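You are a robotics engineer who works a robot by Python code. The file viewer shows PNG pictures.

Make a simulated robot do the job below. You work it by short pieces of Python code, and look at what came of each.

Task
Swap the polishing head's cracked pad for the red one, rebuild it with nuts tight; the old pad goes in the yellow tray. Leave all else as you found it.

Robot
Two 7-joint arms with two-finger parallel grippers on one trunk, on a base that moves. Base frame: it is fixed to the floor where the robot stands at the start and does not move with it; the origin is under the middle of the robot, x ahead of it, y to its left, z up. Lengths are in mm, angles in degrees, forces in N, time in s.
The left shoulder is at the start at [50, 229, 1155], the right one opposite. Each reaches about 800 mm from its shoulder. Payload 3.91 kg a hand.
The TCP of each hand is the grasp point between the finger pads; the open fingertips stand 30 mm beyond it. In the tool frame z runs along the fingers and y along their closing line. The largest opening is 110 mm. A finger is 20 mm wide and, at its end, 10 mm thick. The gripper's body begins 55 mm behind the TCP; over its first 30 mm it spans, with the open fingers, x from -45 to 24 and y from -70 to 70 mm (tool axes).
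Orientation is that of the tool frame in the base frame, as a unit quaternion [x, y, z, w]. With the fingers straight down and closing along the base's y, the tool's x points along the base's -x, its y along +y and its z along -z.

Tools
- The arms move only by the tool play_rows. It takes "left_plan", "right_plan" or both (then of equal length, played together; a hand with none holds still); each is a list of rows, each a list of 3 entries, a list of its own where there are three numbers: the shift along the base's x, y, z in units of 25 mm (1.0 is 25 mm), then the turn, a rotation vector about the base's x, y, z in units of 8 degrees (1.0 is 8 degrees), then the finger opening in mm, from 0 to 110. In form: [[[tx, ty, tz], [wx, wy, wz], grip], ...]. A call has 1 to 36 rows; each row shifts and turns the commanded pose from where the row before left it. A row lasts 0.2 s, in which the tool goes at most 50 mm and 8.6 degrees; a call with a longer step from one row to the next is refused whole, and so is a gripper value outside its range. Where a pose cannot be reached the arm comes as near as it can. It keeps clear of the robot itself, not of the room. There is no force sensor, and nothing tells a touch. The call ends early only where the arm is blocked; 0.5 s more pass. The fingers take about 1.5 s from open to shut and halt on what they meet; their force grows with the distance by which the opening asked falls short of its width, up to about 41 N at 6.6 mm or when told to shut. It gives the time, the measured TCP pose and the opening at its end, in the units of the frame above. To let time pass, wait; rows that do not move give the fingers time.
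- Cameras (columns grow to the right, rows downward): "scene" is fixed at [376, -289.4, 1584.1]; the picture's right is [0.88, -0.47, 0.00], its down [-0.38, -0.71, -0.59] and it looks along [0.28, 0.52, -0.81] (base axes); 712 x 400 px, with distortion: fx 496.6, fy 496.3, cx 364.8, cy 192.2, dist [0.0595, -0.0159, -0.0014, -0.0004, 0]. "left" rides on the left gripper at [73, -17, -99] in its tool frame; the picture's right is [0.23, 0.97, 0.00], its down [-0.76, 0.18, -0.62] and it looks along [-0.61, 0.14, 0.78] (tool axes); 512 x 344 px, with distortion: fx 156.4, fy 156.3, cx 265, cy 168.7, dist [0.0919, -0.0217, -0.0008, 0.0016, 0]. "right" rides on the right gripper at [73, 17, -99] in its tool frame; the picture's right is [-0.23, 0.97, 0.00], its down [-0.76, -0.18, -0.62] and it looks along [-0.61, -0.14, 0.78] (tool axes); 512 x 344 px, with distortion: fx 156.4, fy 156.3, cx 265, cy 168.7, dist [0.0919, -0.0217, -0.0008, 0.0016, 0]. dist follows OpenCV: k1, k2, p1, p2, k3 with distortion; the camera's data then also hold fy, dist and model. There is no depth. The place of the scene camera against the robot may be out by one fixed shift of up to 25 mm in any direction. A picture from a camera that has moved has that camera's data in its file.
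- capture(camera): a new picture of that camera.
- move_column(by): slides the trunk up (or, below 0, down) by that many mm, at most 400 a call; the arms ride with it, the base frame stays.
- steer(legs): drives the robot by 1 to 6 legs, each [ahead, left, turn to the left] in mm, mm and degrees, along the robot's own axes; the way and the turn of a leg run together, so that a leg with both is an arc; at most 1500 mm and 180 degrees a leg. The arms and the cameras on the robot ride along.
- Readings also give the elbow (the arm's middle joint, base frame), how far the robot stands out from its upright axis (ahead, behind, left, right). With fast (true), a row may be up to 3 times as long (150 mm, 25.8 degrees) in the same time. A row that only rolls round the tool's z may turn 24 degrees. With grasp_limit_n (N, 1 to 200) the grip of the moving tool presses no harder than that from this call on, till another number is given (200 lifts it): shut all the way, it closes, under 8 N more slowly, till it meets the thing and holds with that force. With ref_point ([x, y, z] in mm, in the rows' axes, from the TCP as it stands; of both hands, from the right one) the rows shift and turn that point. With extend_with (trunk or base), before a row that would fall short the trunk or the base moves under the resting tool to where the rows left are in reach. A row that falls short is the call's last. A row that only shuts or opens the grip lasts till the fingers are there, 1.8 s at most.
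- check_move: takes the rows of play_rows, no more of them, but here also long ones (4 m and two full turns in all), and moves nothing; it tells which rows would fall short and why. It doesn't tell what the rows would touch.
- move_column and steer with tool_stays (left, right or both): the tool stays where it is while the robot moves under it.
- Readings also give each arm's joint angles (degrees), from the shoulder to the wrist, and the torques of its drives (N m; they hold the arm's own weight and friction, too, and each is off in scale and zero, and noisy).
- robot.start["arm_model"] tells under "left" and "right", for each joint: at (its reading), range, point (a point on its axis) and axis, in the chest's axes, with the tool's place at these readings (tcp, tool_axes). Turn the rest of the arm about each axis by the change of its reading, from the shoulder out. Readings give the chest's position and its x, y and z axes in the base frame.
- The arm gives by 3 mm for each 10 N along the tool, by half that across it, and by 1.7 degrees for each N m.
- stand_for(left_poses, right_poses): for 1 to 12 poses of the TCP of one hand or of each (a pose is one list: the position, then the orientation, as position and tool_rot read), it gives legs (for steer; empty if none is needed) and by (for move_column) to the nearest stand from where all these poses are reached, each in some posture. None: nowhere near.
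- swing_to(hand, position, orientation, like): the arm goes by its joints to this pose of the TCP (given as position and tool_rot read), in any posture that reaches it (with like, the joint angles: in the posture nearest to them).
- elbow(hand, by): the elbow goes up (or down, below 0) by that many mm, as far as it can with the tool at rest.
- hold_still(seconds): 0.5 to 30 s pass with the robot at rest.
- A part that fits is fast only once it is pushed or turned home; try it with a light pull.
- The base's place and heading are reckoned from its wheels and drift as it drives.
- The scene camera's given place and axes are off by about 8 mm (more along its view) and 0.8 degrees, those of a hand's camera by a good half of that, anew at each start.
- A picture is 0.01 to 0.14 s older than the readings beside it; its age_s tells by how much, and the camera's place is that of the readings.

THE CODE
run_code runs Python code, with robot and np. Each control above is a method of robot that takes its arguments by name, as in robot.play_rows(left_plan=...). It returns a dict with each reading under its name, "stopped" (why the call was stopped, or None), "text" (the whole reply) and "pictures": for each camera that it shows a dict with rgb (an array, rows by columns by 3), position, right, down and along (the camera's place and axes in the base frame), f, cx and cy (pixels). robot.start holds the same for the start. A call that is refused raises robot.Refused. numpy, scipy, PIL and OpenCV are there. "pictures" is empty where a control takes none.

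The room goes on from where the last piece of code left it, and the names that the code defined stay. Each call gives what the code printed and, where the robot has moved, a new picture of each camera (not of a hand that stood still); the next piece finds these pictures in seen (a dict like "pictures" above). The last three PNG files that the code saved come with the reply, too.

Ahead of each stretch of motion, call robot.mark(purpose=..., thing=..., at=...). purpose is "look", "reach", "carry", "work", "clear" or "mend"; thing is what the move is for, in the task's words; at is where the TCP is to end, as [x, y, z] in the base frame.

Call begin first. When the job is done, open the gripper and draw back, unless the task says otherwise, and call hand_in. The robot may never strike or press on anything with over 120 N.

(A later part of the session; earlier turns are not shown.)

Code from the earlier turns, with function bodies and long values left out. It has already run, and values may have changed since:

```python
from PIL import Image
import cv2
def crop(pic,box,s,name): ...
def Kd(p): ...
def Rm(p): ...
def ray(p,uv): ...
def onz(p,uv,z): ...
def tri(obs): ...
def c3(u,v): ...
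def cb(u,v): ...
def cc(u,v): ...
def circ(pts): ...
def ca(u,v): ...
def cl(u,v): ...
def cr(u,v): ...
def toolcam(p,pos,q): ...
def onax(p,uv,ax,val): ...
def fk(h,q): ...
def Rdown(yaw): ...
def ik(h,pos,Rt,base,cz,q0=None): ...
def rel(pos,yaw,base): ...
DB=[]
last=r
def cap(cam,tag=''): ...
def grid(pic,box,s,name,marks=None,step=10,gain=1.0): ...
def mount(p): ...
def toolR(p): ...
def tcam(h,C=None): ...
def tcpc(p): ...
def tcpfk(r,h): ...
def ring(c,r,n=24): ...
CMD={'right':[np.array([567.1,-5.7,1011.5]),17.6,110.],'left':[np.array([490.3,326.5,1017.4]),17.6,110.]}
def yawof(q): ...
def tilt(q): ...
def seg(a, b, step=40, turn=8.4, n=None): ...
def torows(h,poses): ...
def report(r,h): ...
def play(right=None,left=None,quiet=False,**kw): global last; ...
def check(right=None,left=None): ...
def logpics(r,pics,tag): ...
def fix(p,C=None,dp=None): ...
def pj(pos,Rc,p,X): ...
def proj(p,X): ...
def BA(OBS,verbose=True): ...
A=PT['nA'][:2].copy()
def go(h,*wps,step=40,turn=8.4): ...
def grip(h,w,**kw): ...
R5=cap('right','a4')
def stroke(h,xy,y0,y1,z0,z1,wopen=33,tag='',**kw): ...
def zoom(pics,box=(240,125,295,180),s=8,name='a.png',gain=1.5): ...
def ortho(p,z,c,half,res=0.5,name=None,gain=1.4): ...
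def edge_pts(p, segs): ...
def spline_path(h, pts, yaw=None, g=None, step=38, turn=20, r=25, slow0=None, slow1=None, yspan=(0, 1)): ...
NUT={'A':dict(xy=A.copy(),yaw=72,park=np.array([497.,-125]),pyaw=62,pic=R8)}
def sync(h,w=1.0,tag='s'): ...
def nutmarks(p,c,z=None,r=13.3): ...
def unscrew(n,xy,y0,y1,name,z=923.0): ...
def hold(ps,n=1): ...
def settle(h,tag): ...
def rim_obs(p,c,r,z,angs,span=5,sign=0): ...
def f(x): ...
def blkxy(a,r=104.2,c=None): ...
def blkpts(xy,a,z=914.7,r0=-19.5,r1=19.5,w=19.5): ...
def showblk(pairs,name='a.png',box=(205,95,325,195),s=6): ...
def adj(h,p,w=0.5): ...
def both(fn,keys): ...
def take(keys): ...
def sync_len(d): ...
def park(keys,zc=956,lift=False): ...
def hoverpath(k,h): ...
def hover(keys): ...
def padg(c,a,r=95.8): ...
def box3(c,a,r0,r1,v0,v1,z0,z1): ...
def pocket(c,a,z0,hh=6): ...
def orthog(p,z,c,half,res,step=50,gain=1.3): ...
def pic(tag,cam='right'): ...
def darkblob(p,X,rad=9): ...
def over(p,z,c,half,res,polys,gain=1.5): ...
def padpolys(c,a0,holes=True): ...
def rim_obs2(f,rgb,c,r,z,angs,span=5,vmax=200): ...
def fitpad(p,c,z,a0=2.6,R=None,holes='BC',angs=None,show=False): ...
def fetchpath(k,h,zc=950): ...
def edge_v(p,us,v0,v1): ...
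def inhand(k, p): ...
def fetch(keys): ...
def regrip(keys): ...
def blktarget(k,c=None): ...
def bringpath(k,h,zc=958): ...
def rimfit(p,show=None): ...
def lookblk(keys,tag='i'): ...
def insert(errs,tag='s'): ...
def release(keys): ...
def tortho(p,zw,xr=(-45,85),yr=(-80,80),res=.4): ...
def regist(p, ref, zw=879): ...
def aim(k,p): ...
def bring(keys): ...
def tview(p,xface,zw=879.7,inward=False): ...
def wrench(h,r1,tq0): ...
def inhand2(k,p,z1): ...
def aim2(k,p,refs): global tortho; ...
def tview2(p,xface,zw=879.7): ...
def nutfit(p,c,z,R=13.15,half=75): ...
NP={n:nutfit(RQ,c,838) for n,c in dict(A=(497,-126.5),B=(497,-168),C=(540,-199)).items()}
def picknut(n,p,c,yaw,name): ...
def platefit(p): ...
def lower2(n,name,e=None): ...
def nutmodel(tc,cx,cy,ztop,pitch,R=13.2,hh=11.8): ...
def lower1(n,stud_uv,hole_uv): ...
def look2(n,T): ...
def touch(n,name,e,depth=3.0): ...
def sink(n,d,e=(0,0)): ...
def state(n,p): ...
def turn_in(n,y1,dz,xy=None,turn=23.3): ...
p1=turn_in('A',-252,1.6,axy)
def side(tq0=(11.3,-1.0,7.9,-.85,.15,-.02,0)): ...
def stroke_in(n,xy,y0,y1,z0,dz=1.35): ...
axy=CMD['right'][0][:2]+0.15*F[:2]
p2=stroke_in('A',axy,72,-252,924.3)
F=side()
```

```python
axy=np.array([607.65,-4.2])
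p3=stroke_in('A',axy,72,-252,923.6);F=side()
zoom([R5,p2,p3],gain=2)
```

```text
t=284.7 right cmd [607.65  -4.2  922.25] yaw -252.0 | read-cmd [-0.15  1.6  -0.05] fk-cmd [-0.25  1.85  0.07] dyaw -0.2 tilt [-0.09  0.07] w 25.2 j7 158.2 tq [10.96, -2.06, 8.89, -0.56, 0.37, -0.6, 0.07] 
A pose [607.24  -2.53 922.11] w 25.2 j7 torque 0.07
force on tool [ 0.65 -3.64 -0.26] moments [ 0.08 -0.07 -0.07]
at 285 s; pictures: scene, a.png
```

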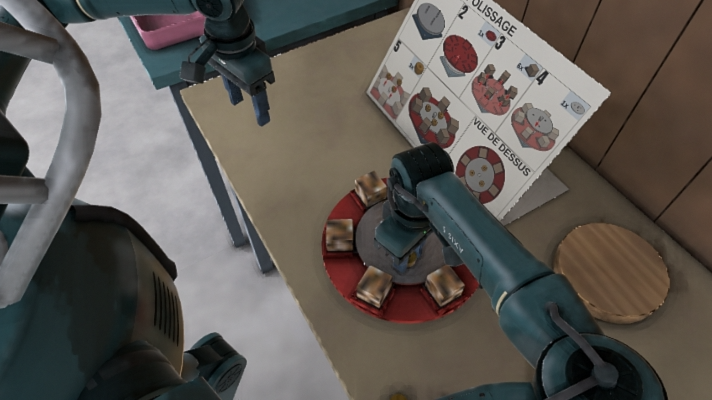

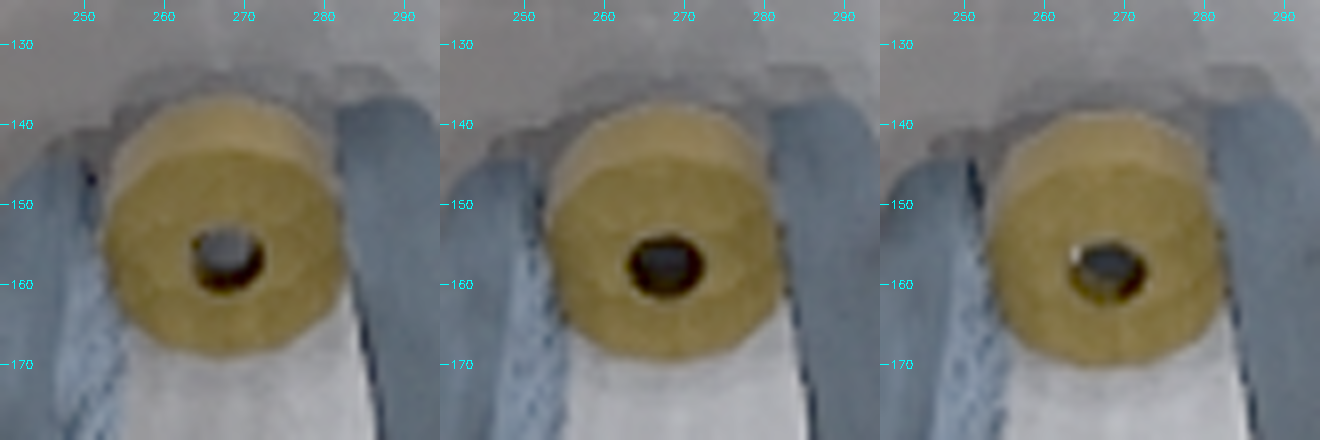

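```python
def rewind(xy,y0,z0):
    c=CMD['right'];ps=[(c[0].copy(),c[1],33)]
    ps+=seg(ps[-1],(np.array([*xy,z0]),y0,33),turn=23.7);ps+=[(ps[-1][0],y0,33),(ps[-1][0],y0,0)]
    return ps
def tighten(n,xy,y0,z0,first=72,stepd=36,lim=0.45,ymin=None):
    ps=rewind(xy,y0,z0);ps+=seg(ps[-1],(np.array([*xy,z0-first/360*1.4]),y0-first,0),turn=23.7)
    play(right=ps,quiet=True);ymin=y0-324 if ymin is None else ymin
    while True:
        t=last['right_joint torques'][6];c=CMD['right']
        print('turned',y0-c[1],'torque',t,'w',last['right_gripper_width'],'dyaw',round((yawof(last['right_tool_rot'])-c[1]+180)%360-180,1),'z',last['right_position'][2])
        if abs(t)>lim or c[1]-stepd<ymin-.1 or last['right_gripper_width']>25.9: break
        play(right=go('right',(c[0]-[0,0,stepd/360*1.4],c[1]-stepd,0,dict(turn=18.1))),quiet=True)
    p=cap('right','nz'+n);zoom([R5,p],gain=2);return p
axy=np.array([607.7,-4.6])
p4=tighten('A',axy,72,922.4)
```

```text
turned 72.0 torque 0.5 w 25.2 dyaw 0.5 z 920.4
at 290 s; pictures: scene, right, a.png
```

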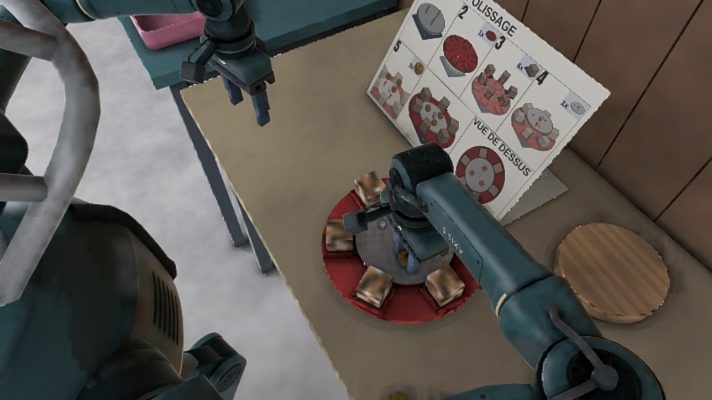

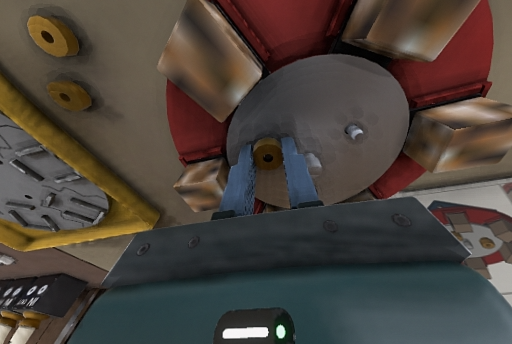

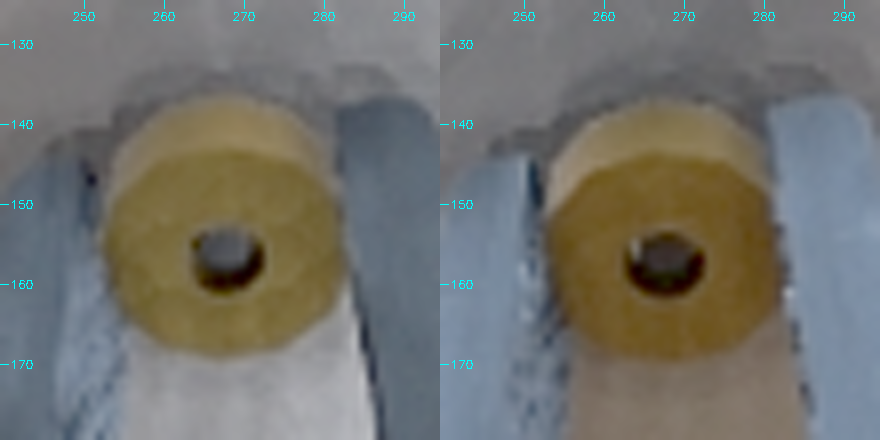

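```python
def snug(n,stepd=10,lim=0.85,nmax=6):
    for i in range(nmax):
        c=CMD['right'];play(right=go('right',(c[0]-[0,0,.03],c[1]-stepd,0,dict(turn=18.1))),quiet=True)
        t=last['right_joint torques'][6];w=last['right_gripper_width']
        print('yaw',CMD['right'][1],'torque',t,'w',w,'dyaw',round((yawof(last['right_tool_rot'])-CMD['right'][1]+180)%360-180,1))
        if t>lim or w>25.7: break
    return cap('right','nq'+n)
p5=snug('A');zoom([p4,p5],gain=2,s=12)
```

```text
yaw -10.0 torque 0.73 w 25.2 dyaw 0.7
yaw -20.0 torque 0.8 w 25.4 dyaw 1.1
yaw -30.0 torque 0.72 w 25.9 dyaw 0.8
at 292 s; pictures: scene, right, a.png
```

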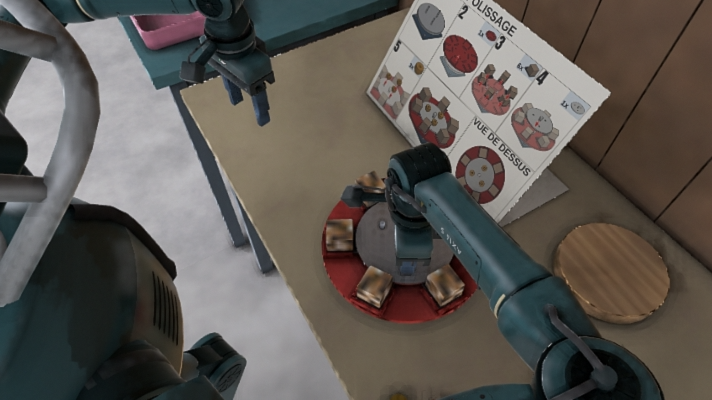

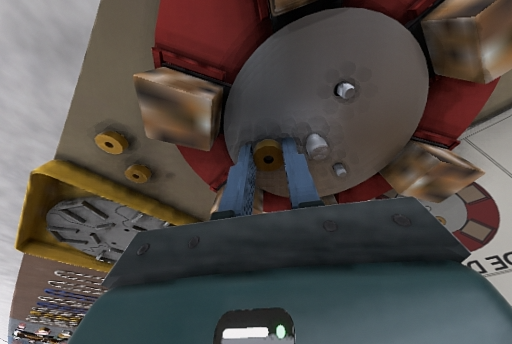

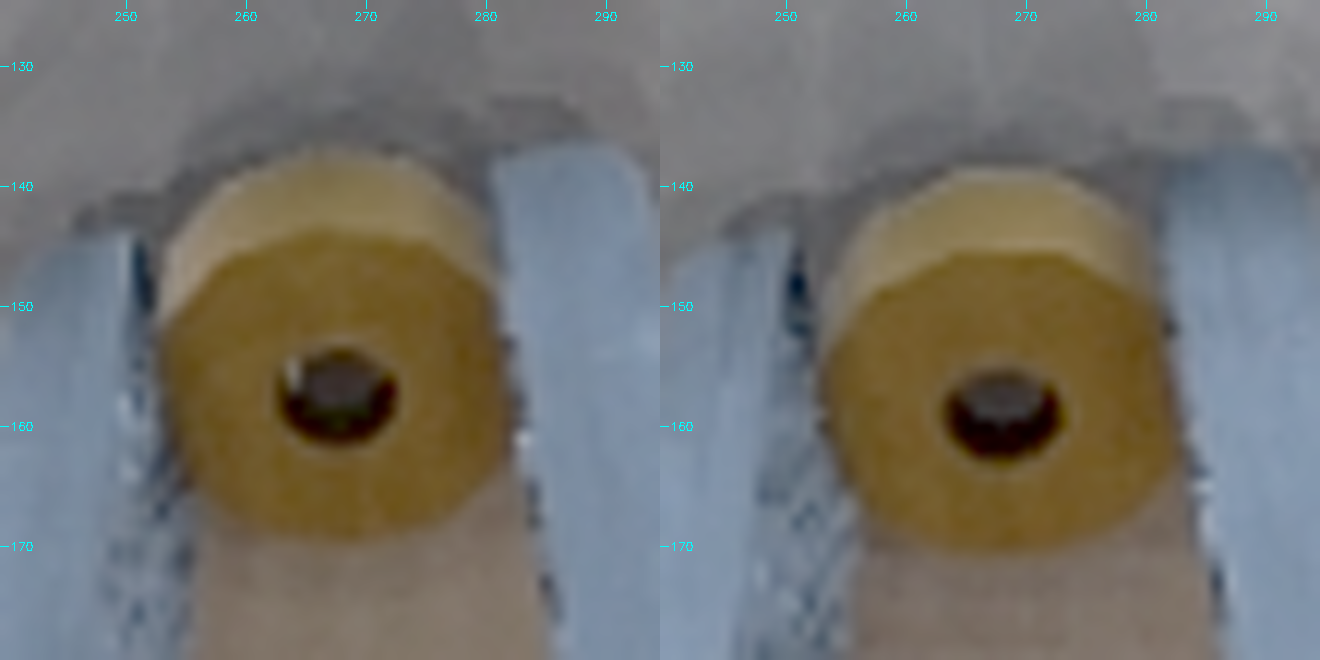

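```python
def tonut(n,name,yaw):
    c=CMD['right'];robot.mark(purpose='clear',thing='nut',at=[*c[0][:2],965])
    play(right=[(c[0].copy(),c[1]+1.0,35)],quiet=True)
    CMD['right'][0]=CMD['right'][0]+0.7*(np.array(last['right_position'])+tcpfk(last,'right')-2*CMD['right'][0])/2*[1,1,0]
    robot.mark(purpose='reach',thing=name,at=[*NP[n],854])
    ps=hold(spline_path('right',[[*CMD['right'][0][:2],965],[*NP[n],965],[*NP[n],877]],yaw=yaw,g=36,turn=8.2,slow0=7,slow1=4,step=36,yspan=(26,-25),r=22))
    assert 'every row' in check(right=ps)
    play(right=ps)
    p=cap('right','nf'+n);c=nutfit(p,NP[n],838.4);print(p['tcp'],c);adj('right',p,.7)
    # the nut's ten flats: phase of its top outline
    im=ortho(p,838.4,c,20,.08,gain=1.9).copy()
    for a in range(0,360,36):
        d=np.radians(yaw+90+a+18);x,y=14.6*np.cos(d),14.6*np.sin(d);cv2.circle(im,(int(250-y/.08),int(250-x/.08)),3,(0,255,0),-1)
    Image.fromarray(im).save('a.png');return p,c
p,c=tonut('B','left nut',62)
```

```text
every row is in reach
t=296.2 right cmd [ 496.75 -168.83  877.  ] yaw 62.0 | read-cmd [-0.45  1.03  0.  ] fk-cmd [1.53 0.94 0.8 ] dyaw -0.2 tilt [-0.1  -0.06] w 35.1 j7 -154.6 tq [7.16, -0.95, 5.94, 0.4, 0.25, 0.03, -0.06] 
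[ 497.15 -167.83  877.39] [ 496.39 -169.78]
at 296 s; pictures: scene, right, a.png
```

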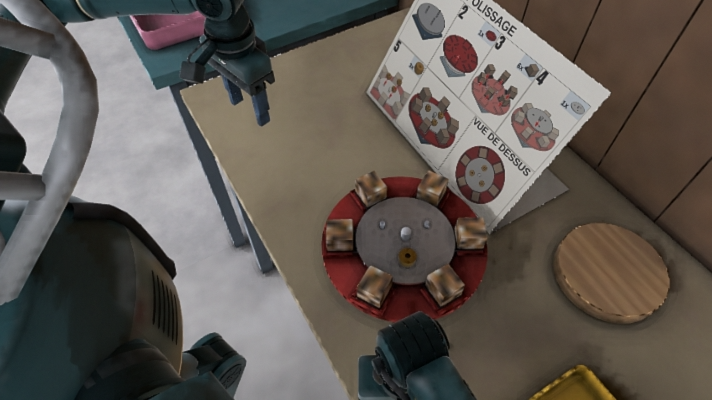

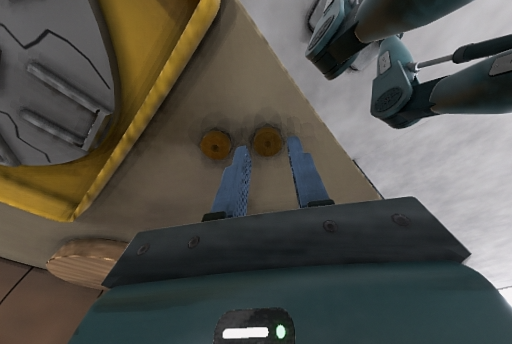

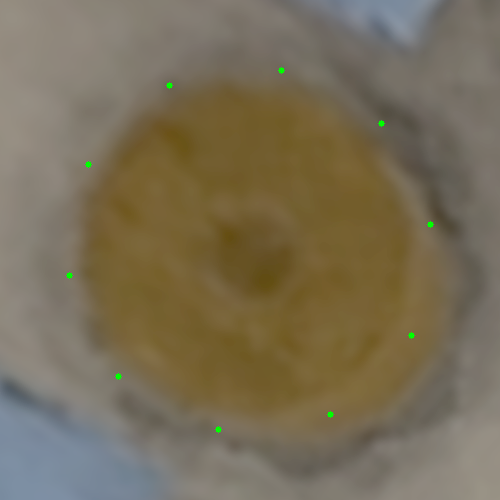

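```python
def picknut(n,c,yaw,name):
    play(right=spline_path('right',[[*c,866],[*c,854.5]],step=8,slow1=3))
    p=cap('right','nd'+n);c=nutfit(p,c,838.4,half=50);d=c-p['tcp'][:2];Rt=Rdown(CMD['right'][1])[:2,:2];print('in tool',Rt.T@d)
    c0=CMD['right'][0].copy();y=CMD['right'][1];ps=[]
    if np.linalg.norm(d)>1.0:
        c0=c0+[d[0]*.8,d[1]*.8,0];ps=[(c0,y,CMD['right'][2])]*2
    robot.mark(purpose='carry',thing=name,at=[*NUT[n]['xy'],925])
    play(right=ps+[(c0,y,0)])
    g=cap('right','ng'+n);NUT[n]['bot']=g['tcp'][2]-820.0;NUT[n]['top']=NUT[n]['bot']-18.4;print('top below TCP',NUT[n]['top'])
    adj('right',g,.4);xy=NUT[n]['xy']
    ps=hold(spline_path('right',[[*c0[:2],970],[*xy,970],[*xy,959]],yaw=yaw,slow0=6,slow1=3,turn=8.2,step=36,yspan=(30,-12),r=20))
    assert 'every row' in check(right=ps)
    play(right=ps)
    q=cap('right','nh'+n);print(q['tcp']);NUT[n]['hpic']=q
    cc_=nutfit(q,q['tcp'][:2],q['tcp'][2]-NUT[n]['top'],half=35);print('nut off axis',cc_-q['tcp'][:2])
    m=np.vstack([ring([*xy,901.5],3,8),ring([*cc_,q['tcp'][2]-NUT[n]['top']],4.1,10)])
    grid(q,(245,120,292,178),16,'a.png',proj(fix(q),m),gain=1.8,step=5)
picknut('B',c,73,'left nut')
```

```text
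t=297.3 right cmd [ 496.39 -169.78  854.5 ] yaw 62.0 | read-cmd [-0.79  0.88 -0.7 ] fk-cmd [ 1.38  0.97 -1.16] dyaw -0.2 tilt [-0.1  -0.06] w 35.1 j7 -153.9 tq [7.23, 0.27, 5.53, 0.42, 0.12, -0.05, 0.03] 
in tool [ 1.17 -0.05]
t=298.2 right cmd [ 495.99 -170.62  854.5 ] yaw 62.0 | read-cmd [-0.29  1.32 -2.5 ] fk-cmd [ 0.75  0.79 -1.2 ] dyaw 0.0 tilt [0.04 0.16] w 24.9 j7 -154.0 tq [6.66, 0.37, 5.53, 0.78, 0.21, -0.02, -0.02] 
top below TCP 14.495882202772897
every row is in reach
t=301.4 right cmd [604.5  69.6 959. ] yaw 73.0 | read-cmd [-1.3  0.6  0.2] fk-cmd [-0.42  1.05 -0.  ] dyaw -0.1 tilt [-0.14  0.18] w 25.1 j7 -164.5 tq [12.4, -0.64, 8.14, -1.44, 0.15, -0.07, 0.01] 
[603.81  70.57 958.73]
nut off axis [-0.96 -0.41]
at 301 s; pictures: scene, right, a.png
```

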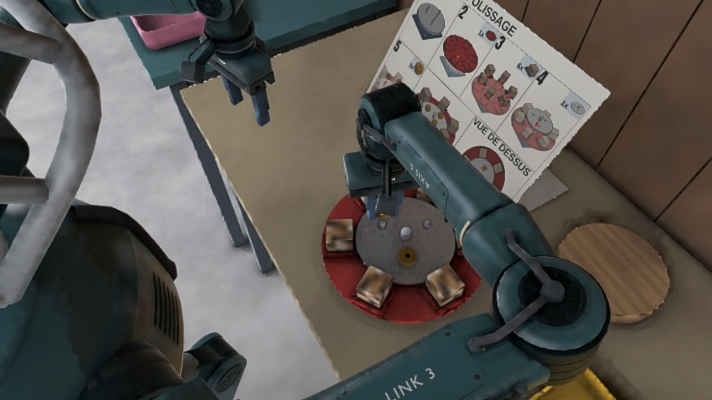

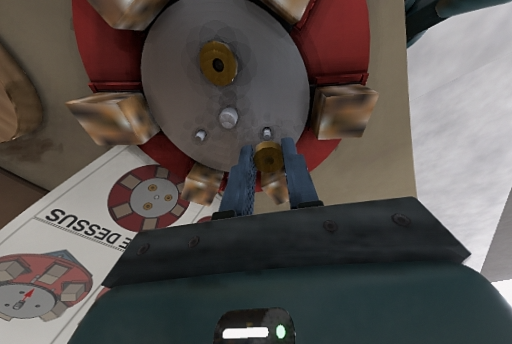

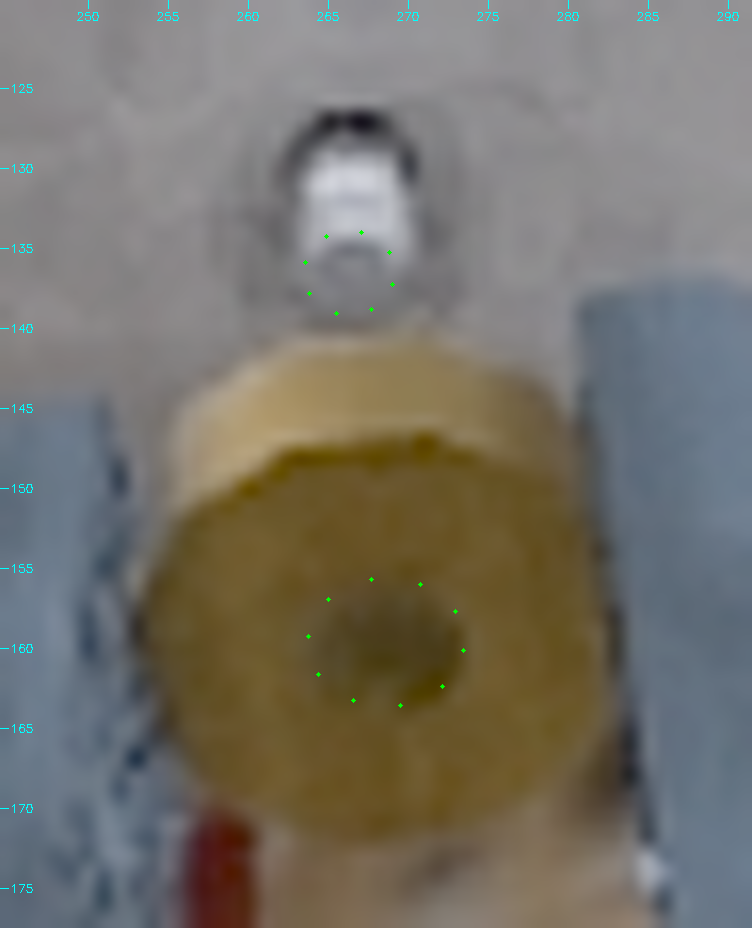

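```python
lower1('B',(266.5,137.0),(268.3,160.0))
```

```text
plate [627.11  34.39] 53 0.31
stud [604.56  70.1 ] nut off axis [-0.58 -0.31] stud from plate [-22.55  35.71]
t=302.5 right cmd [605.14  70.41 937.6 ] yaw 73.0 | read-cmd [ 0.36 -0.81  0.8 ] fk-cmd [ 0.3  -1.63  0.6 ] dyaw -0.1 tilt [-0.14  0.18] w 25.1 j7 -164.5 tq [12.24, -0.29, 8.21, -1.06, 0.09, -0.06, 0.01] 
plate [627.42  35.12] 56 0.29
[605.43  69.16 937.97] go by (plate) [0.02 1.98] go by (readings) [-0.29  1.25]
at 303 s; pictures: scene, right, a.png
```

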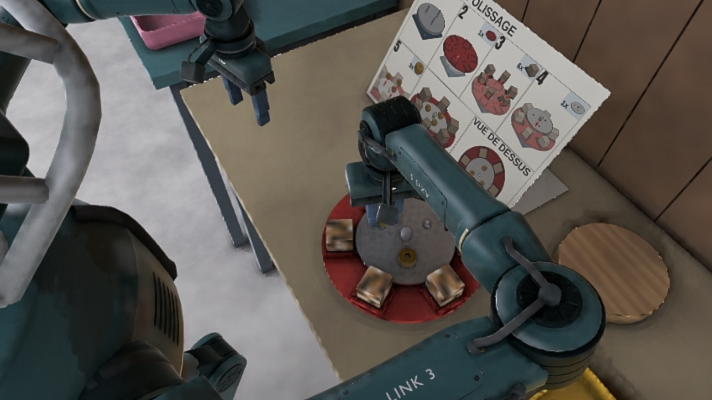

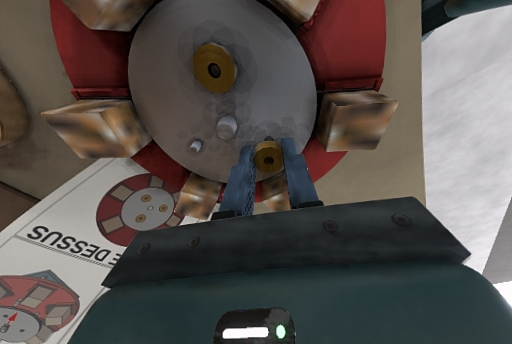

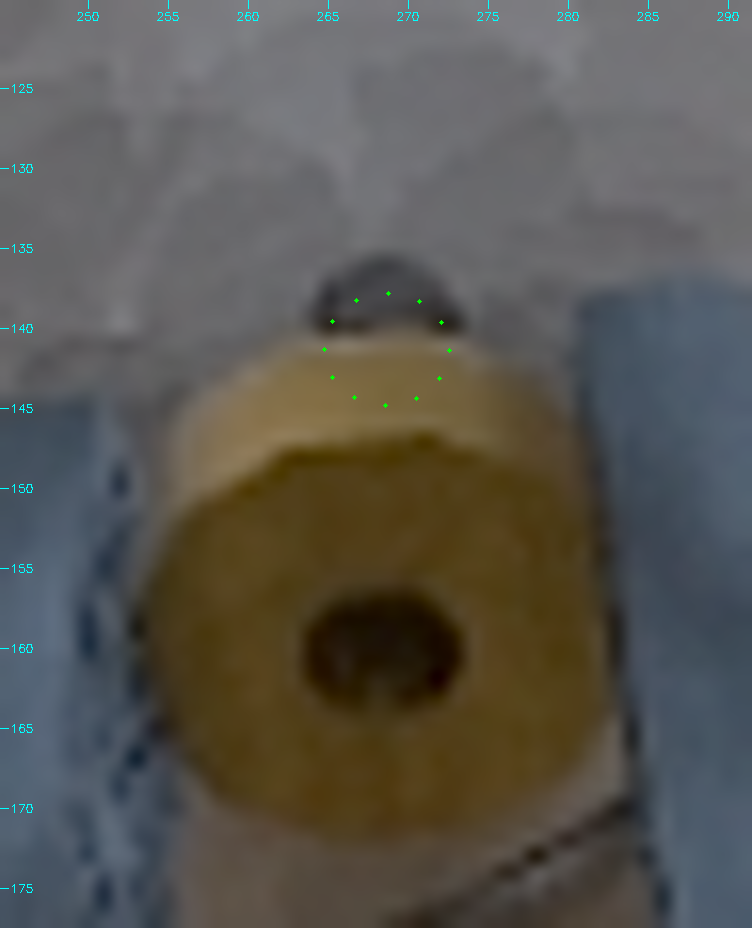

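```python
for q_ in (NUT['B']['hpic'],NUT['B']['lpic']):
    uv=darkblob(q_,np.array([607.6,-2.6,903.8]),7);print(onz(fix(q_),uv,903.8),nutfit(q_,A,903.8,half=120))
p=touch('B','left nut',np.array([-0.25,1.6]),depth=4);side((12.3,-.6,8.2,-1.1,.12,-.06,0))
```

```text
[607.68  -2.22 903.8 ] [608.11  -2.19]
[608.06  -1.79 903.8 ] [608.2   -1.85]
t=304.0 right cmd [604.89  72.01 930.03] yaw 73.0 | read-cmd [ 0.11 -0.61  4.37] fk-cmd [ 0.16 -0.19  5.19] dyaw -0.1 tilt [0.02 0.16] w 25.1 j7 -164.3 tq [9.45, -1.31, 4.92, -0.11, 0.66, -0.13, 0.04] 
plate [627.16  34.75] 55 0.21
[605.26  71.89 934.26] bottom over tip -0.1 off [-0.07 -1.12]
force on tool [2.72 1.48 8.92] moments [ 0.08  0.32 -0.04]
at 304 s; pictures: scene, right, a.png
```

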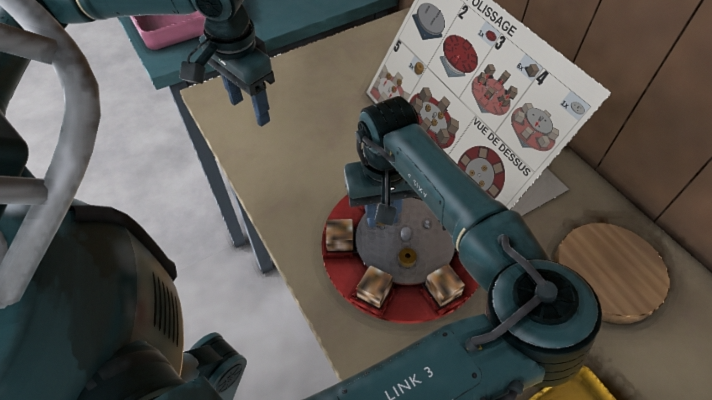

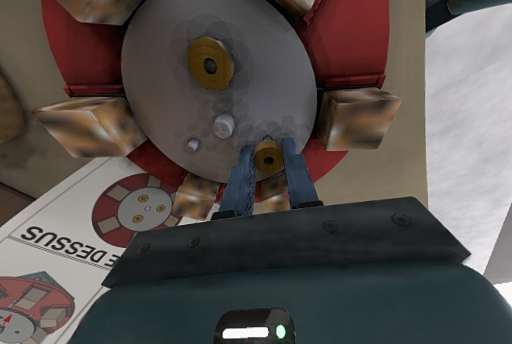

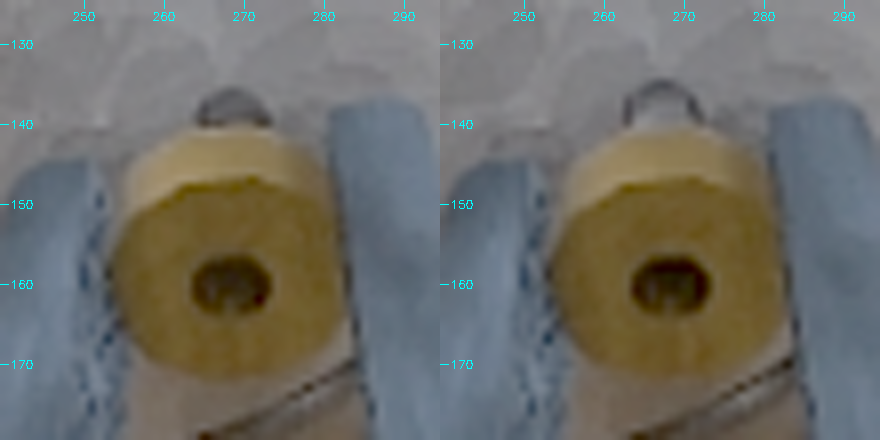

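```python
print(CMD['right'], last['right_position'])
print({k:NUT['B'][k] for k in ('xy','bot','top','ih','rel','e') if k in NUT['B']})
c=CMD['right'][0].copy()
robot.mark(purpose='mend',thing='left nut',at=[605.1,70.5,936])
T=c[:2]+[-0.2,-1.3]
play(right=hold(go('right',([*c[:2],936.3],None,None,dict(step=3.2)),([*T,936.3],None,None))))
look2('B',np.array([605.1,70.5]))
```

```text
[array([604.89,  72.01, 930.03]), 73.0, 0.0] [605.0, 71.4, 934.4]
{'xy': array([604.5,  69.6]), 'bot': np.float64(32.895882202772896), 'top': np.float64(14.495882202772897), 'ih': array([-0.58, -0.31]), 'rel': array([-22.55,  35.71]), 'e': array([0.02, 1.98])}
t=305.0 right cmd [604.69  70.71 936.3 ] yaw 73.0 | read-cmd [-0.49 -1.51 -0.4 ] fk-cmd [-0.11 -2.56 -0.25] dyaw -0.2 tilt [-0.14  0.18] w 25.1 j7 -164.4 tq [12.55, -0.3, 8.26, -1.08, 0.21, 0.03, -0.07] 
plate [626.79  34.7 ] 60 0.52
[604.2   68.68 936.26] go by (plate) [0.61 2.05] go by (readings) [0.9  1.82]
at 305 s; pictures: scene, right, a.png
```

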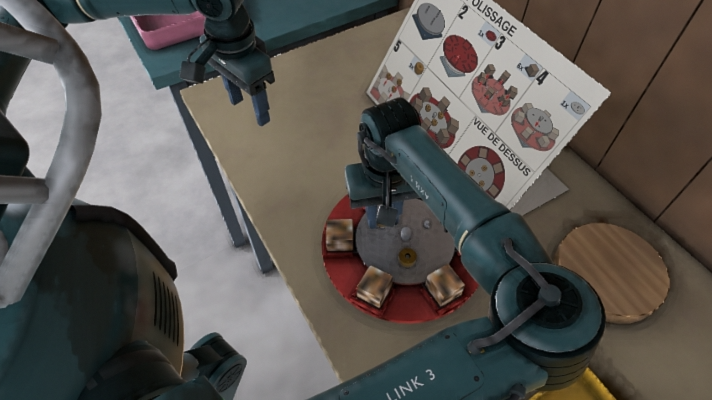

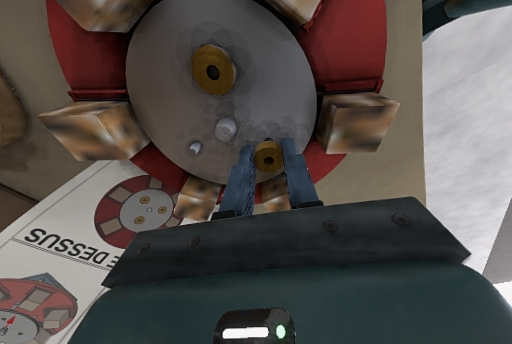

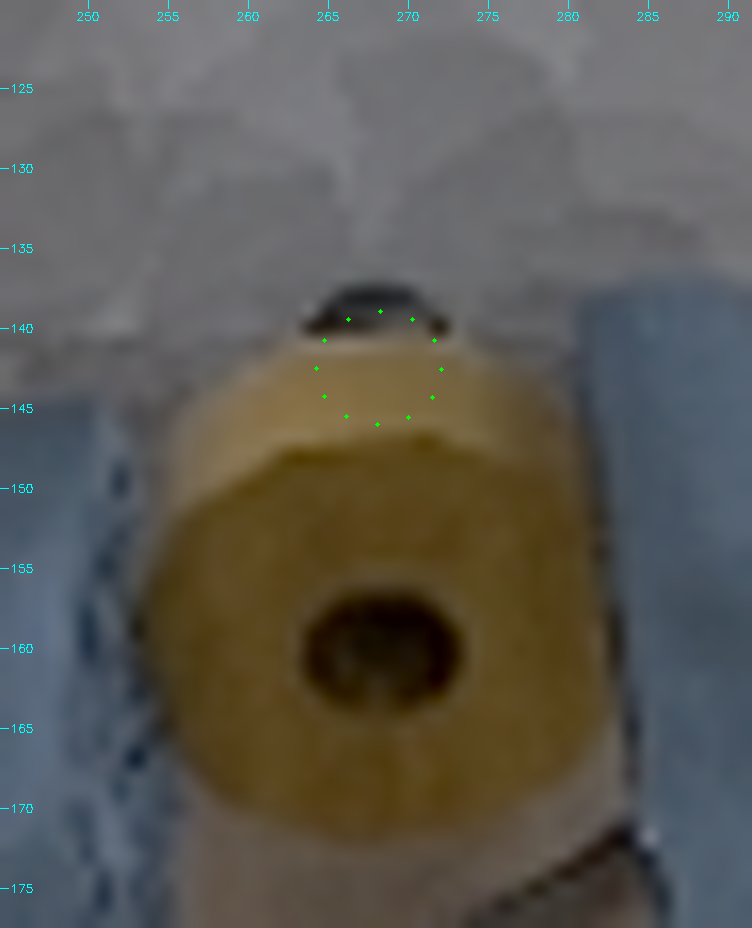

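```python
robot.mark(purpose='work',thing='left nut',at=[605.1,70.5,918.3])
c=CMD['right'][0].copy();T=c[:2]+[0.45,0.8]
play(right=go('right',([*T,935.6],None,None),([*T,931.6],None,None,dict(step=1.4))))
p=cap('right','nuB');n='B';S2=platefit(p)+NUT[n]['rel']
print(p['tcp'],'bottom over tip',round(p['tcp'][2]-901.5-NUT[n]['bot'],1),'off',S2-NUT[n]['ih']-p['tcp'][:2])
side((12.3,-.6,8.2,-1.1,.12,-.06,0))
zoom([NUT[n]['lpic'],p],gain=2)
```

```text
t=305.8 right cmd [605.14  71.51 931.6 ] yaw 73.0 | read-cmd [-0.24 -0.81  3.5 ] fk-cmd [-0.37 -1.16  3.59] dyaw -0.2 tilt [-0.14  0.18] w 25.1 j7 -164.5 tq [10.11, 0.39, 5.75, -1.46, -0.2, -0.09, -0.08] 
plate [627.81  34.82] 59 0.45
[604.88  70.67 935.19] bottom over tip 0.8 off [0.96 0.17]
force on tool [-1.56  2.46  7.05] moments [0.12 0.47 0.08]
at 306 s; pictures: scene, a.png
```

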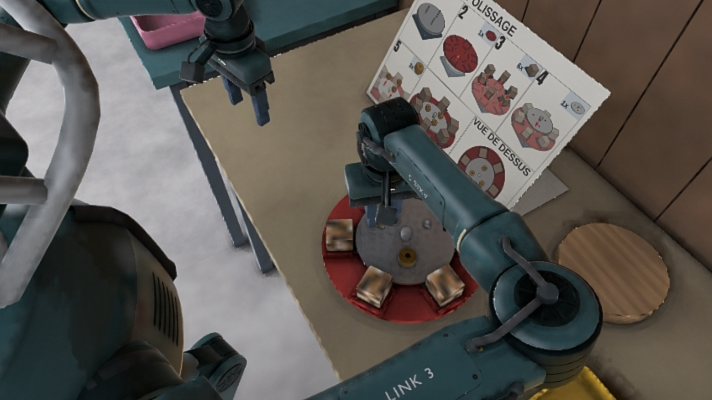

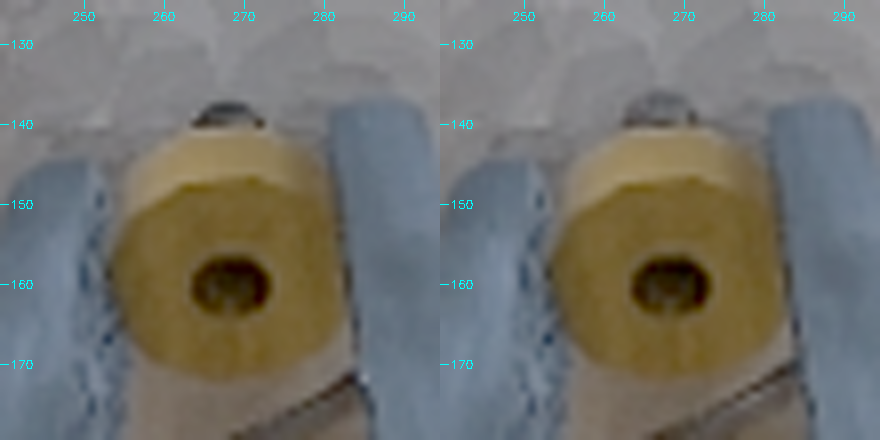

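```python
c=CMD['right'][0].copy()
play(right=hold(go('right',(c+[1.3,-0.1,0],None,None,dict(step=.7)))))
p=cap('right','nuB');n='B';S2=platefit(p)+NUT[n]['rel']
print(p['tcp'],'bottom over tip',round(p['tcp'][2]-901.5-NUT[n]['bot'],1),'off',S2-NUT[n]['ih']-p['tcp'][:2])
side((12.3,-.6,8.2,-1.1,.12,-.06,0))
zoom([NUT[n]['lpic'],p],gain=2)
```

```text
t=306.5 right cmd [606.44  71.41 931.6 ] yaw 73.0 | read-cmd [-2.44 -1.21  3.8 ] fk-cmd [-2.32 -1.52  2.11] dyaw 0.0 tilt [-0.3   0.21] w 25.1 j7 -164.8 tq [10.58, 0.56, 5.76, -1.8, -0.42, 0.02, 0.0] 
plate [627.19  34.82] 60 0.22
[605.02  70.52 934.65] bottom over tip 0.3 off [0.2  0.32]
force on tool [-2.33  2.17  6.6 ] moments [-0.02  0.33 -0.  ]
at 307 s; pictures: scene, a.png
```

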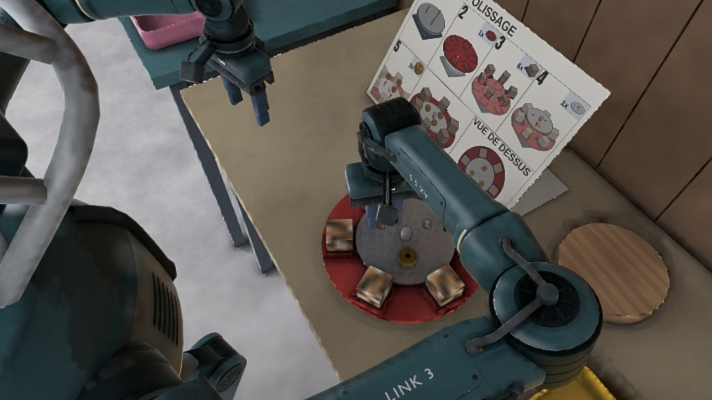

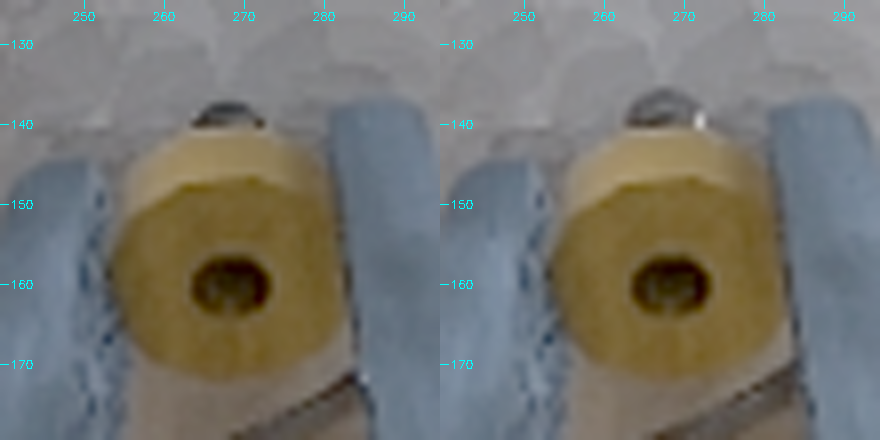

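```python
def row(idx,box=(248,126,288,176),s=9):
    return np.hstack([grid(DB[i],box,s,None,gain=1.9) for i in idx])
Image.fromarray(np.vstack([row([109,116,117,118]),row([129,130,131,133])])).save('a.png')
print(NUT['A']['bot'],NUT['A']['top'],NUT['A']['ih'],NUT['A']['rel'])
for i in [109,116,117,118,119,120]:
    pc=platefit(DB[i]);print(i,DB[i]['tcp'],'off',pc+NUT['A']['rel']-NUT['A']['ih']-DB[i]['tcp'][:2],'plate-tcp',pc-DB[i]['tcp'][:2])
for i in range(128,134):
    pc=platefit(DB[i]);print(i,DB[i]['tcp'],'off',pc+NUT['B']['rel']-NUT['B']['ih']-DB[i]['tcp'][:2],'plate-tcp',pc-DB[i]['tcp'][:2])
print([(i,q['tag']) for i,q in enumerate(DB) if q['cam']=='right'][:60])
```

```text
34.51992878962301 16.11992878962301 [-0.01  0.62] [-19.17 -36.79]
plate [626.57  33.77] 48 0.27
109 [608.79  -2.84 938.36] off [-1.39 -0.8 ] plate-tcp [17.77 36.61]
plate [626.6   34.27] 48 0.3
116 [608.62  -2.07 937.8 ] off [-1.18 -1.06] plate-tcp [17.98 36.34]
plate [626.92  34.47] 47 0.42
117 [607.45  -3.5  935.15] off [0.31 0.56] plate-tcp [19.47 37.97]
plate [626.61  33.97] 43 0.22
118 [606.77  -3.42 931.19] off [ 0.68 -0.02] plate-tcp [19.84 37.39]
plate [626.57  34.  ] 42 0.24
119 [607.    -4.14 925.36] off [0.42 0.74] plate-tcp [19.58 38.15]
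plate [626.36  34.49] 49 0.25
120 [607.67  -3.54 924.43] off [-0.47  0.62] plate-tcp [18.69 38.03]
plate [627.11  34.39] 53 0.31
128 [603.81  70.57 958.73] off [ 1.33 -0.16] plate-tcp [ 23.3  -36.18]
plate [627.42  35.12] 56 0.29
129 [605.43  69.16 937.97] off [0.02 1.98] plate-tcp [ 21.99 -34.04]
plate [627.16  34.75] 55 0.21
130 [605.26  71.89 934.26] off [-0.07 -1.12] plate-tcp [ 21.9  -37.14]
plate [626.79  34.7 ] 60 0.52
131 [604.2   68.68 936.26] off [0.61 2.05] plate-tcp [ 22.58 -33.97]
plate [627.81  34.82] 59 0.45
132 [604.88  70.67 935.19] off [0.96 0.17] plate-tcp [ 22.93 -35.85]
plate [627.19  34.82] 60 0.22
133 [605.02  70.52 934.65] off [0.2  0.32] plate-tcp [ 22.17 -35.7 ]
[(1, 'start'), (3, 'drv'), (6, 'a1'), (7, 'a2'), (8, 'a3'), (9, 'a4'), (10, 'a5'), (11, 'a6'), (12, 'a7'), (13, 'a8'), (14, 'pa'), (15, 'pa2'), (16, 'pa3'), (17, 'b1'), (18, 'Bg'), (19, 'B1'), (20, 'b2'), (21, 'b3'), (22, 'b4'), (23, 'pb'), (24, 'pb2'), (25, 'c1'), (26, 'Cg'), (27, 'C1'), (28, 'c2'), (29, 'c3'), (30, 'c4'), (31, 'pc'), (32, 'pc2'), (38, 'blk'), (41, 'h272'), (43, 'g272'), (45, 'l272'), (47, 'p272'), (49, 'h332'), (51, 'g332'), (53, 'p332'), (55, 'h32'), (56, 'g32'), (57, 'p32'), (61, 'old1'), (62, 'old2'), (63, 'old3'), (64, 'old4'), (65, 'old5'), (66, 'old6'), (67, 'tray1'), (68, 'tray2'), (69, 'red1'), (70, 'red2'), (71, 'red3'), (72, 'red4'), (73, 'rh1'), (74, 'rh2'), (75, 'rh3'), (76, 'rn'), (77, 'r32'), (81, 'i32'), (82, 's32'), (83, 's32b')]
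at 307 s; pictures: a.png
```

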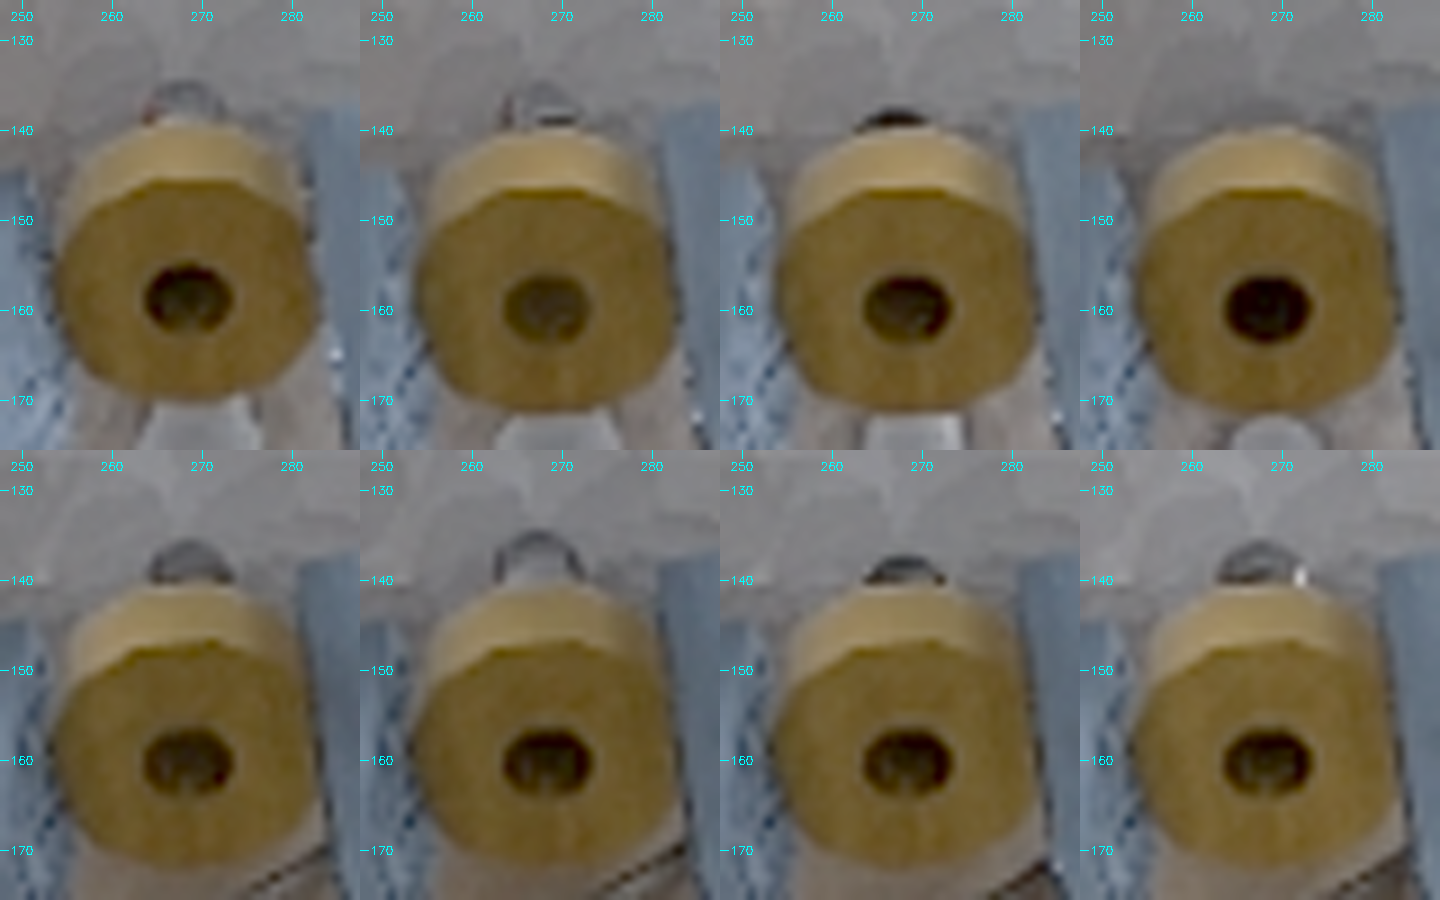

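```python
def holec(p,uv0=(268.1,160),r=7):
    im=p['rgb'].astype(float)[...,0];ys,xs=np.mgrid[0:344,0:512];m=((xs-uv0[0])**2+((ys-uv0[1])*1.15)**2)<r*r
    ring_=m&(((xs-uv0[0])**2+((ys-uv0[1])*1.15)**2)>(r-1.2)**2)
    bg=np.median(im[ring_]);lo=np.percentile(im[m],15);w=np.clip((bg-im)/(bg-lo),0,1)*m;w[w<.2]=0
    return np.array([(w*xs).sum(),(w*ys).sum()])/w.sum()
for n,idx in (('A',[115,116,117,118]),('B',[128,129,130,131,132,133])):
    for i in idx:
        q=DB[i];uv=holec(q);print(n,i,uv,onz(fix(q),uv,q['tcp'][2]-NUT[n]['top'])[:2]-q['tcp'][:2])
ims=[]
for n,i in (('A',115),('B',128)):
    q=DB[i];S=platefit(q)+NUT[n]['rel']
    ims.append(grid(q,(254,118,282,150),24,None,proj(fix(q),np.vstack([ring([*S,901.5],3.5,12),ring([*S,888],4.5,12)])),gain=1.7,step=5))
Image.fromarray(np.hstack(ims)).save('a.png')
```

```text
A 115 [268.38 159.94] [-0.11  0.59]
A 116 [268.28 159.83] [-0.07  0.46]
A 117 [268.45 159.68] [-0.28  0.39]
A 118 [268.31 159.83] [-0.09  0.4 ]
B 128 [268.93 159.96] [-1.06 -0.08]
B 129 [268.47 160.13] [-0.65 -0.11]
B 130 [268.44 160.14] [-0.56 -0.13]
B 131 [268.46 160.14] [-0.65 -0.13]
B 132 [268.44 160.12] [-0.66 -0.15]
B 133 [268.41 160.12] [-0.63 -0.12]
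plate [626.9   33.95] 44 0.35
plate [627.11  34.39] 53 0.31
at 307 s; pictures: a.png
```

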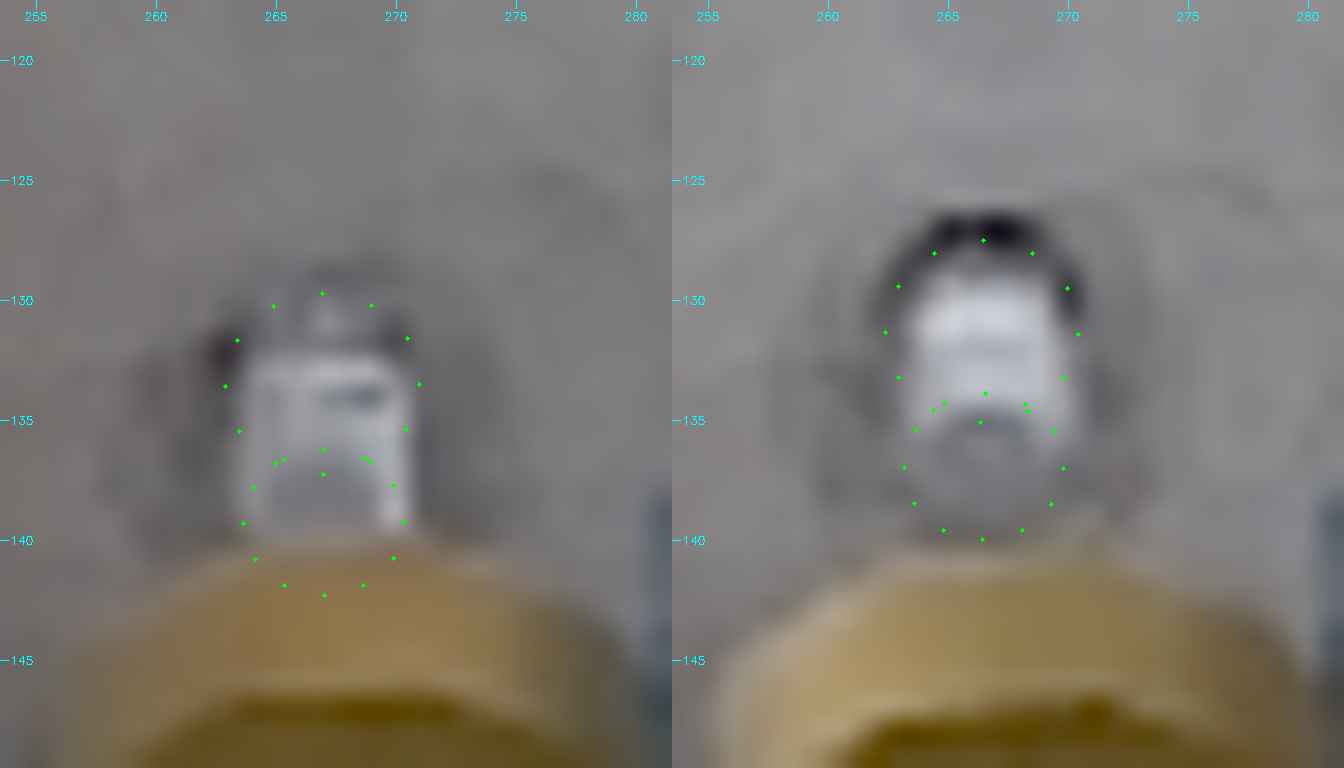

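```python
play(right=hold(go('right',([605.2,71.0,932.2],None,None),([604.6,70.3,932.2],None,None,dict(step=.35)))))
p=cap('right','nuB');n='B';S2=platefit(p)+NUT[n]['rel']
print(p['tcp'],'bottom over tip',round(p['tcp'][2]-901.5-NUT[n]['bot'],1),'off',S2-NUT[n]['ih']-p['tcp'][:2])
side((12.3,-.6,8.2,-1.1,.12,-.06,0))
Image.fromarray(row([117,131,133,len(DB)-1])).save('a.png')
```

```text
t=307.7 right cmd [604.6  70.3 932.2] yaw 73.0 | read-cmd [-0.9 -1.9 -0.1] fk-cmd [-1.23 -1.51 -0.61] dyaw -0.2 tilt [-0.16  0.02] w 25.1 j7 -164.3 tq [12.0, -0.31, 8.12, -0.9, 0.13, -0.07, 0.05] 
plate [626.5   34.71] 62 0.17
[603.82  68.21 932.06] bottom over tip -2.3 off [0.71 2.52]
force on tool [0.93 1.39 0.25] moments [-0.08  0.31 -0.05]
at 308 s; pictures: scene, a.png
```

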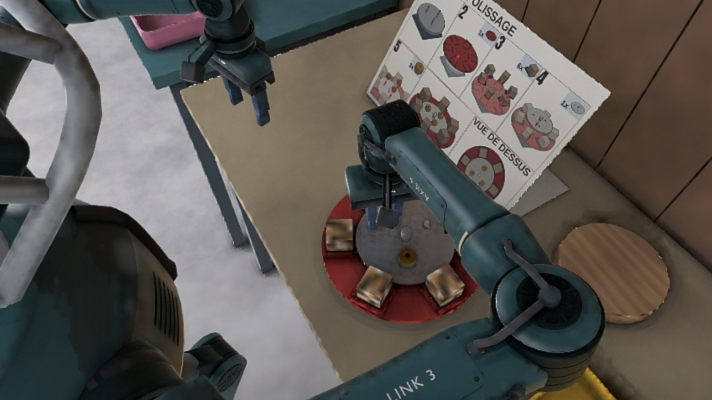

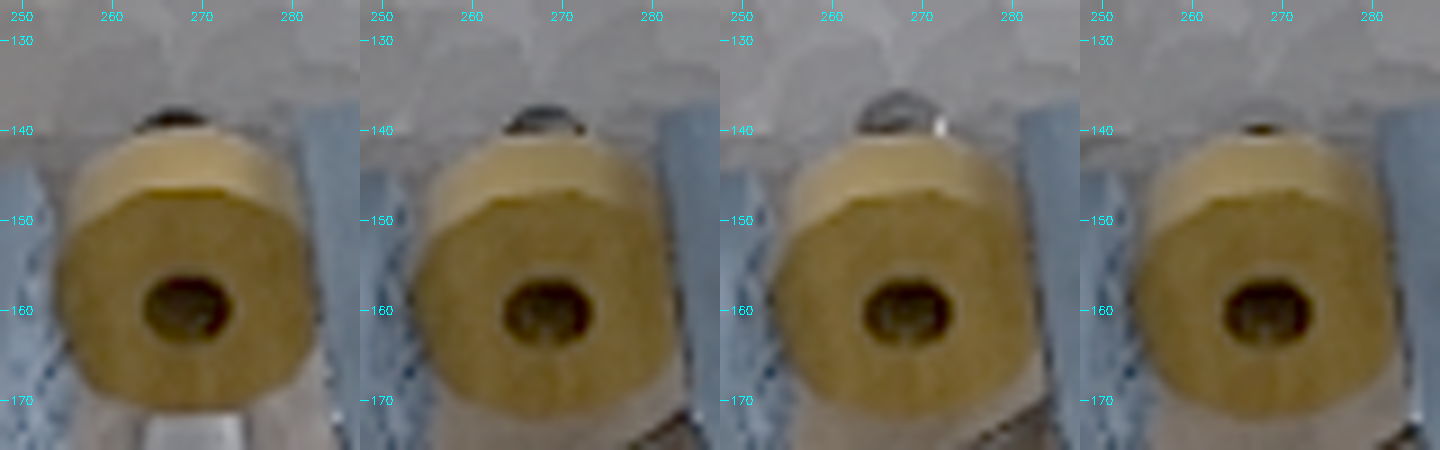

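```python
c=CMD['right'][0].copy()
play(right=go('right',([c[0]+.3,c[1]+.4,922.2],None,None,dict(step=2.5))))
p=cap('right','nuB');n='B';S2=platefit(p)+NUT[n]['rel']
print(p['tcp'],'bottom over tip',round(p['tcp'][2]-901.5-NUT[n]['bot'],1),'top',p['tcp'][2]-NUT[n]['top'],'off',S2-NUT[n]['ih']-p['tcp'][:2])
side((12.3,-.6,8.2,-1.1,.12,-.06,0))
Image.fromarray(row([119,133,len(DB)-2,len(DB)-1])).save('a.png')
```

```text
t=308.9 right cmd [604.9  70.7 922.2] yaw 73.0 | read-cmd [-0.2 -2.1  2.9] fk-cmd [-1.42 -2.22  2.92] dyaw -0.2 tilt [-0.44 -0.18] w 25.1 j7 -164.5 tq [11.11, -1.91, 7.59, -1.67, -0.34, -0.93, -0.04] 
plate [627.23  35.32] 58 0.91
[604.38  68.55 925.22] bottom over tip -9.2 top 910.7272530578816 off [0.88 2.79]
force on tool [-2.42 -5.66  5.47] moments [-0.09 -0.2   0.04]
at 309 s; pictures: scene, right, a.png
```

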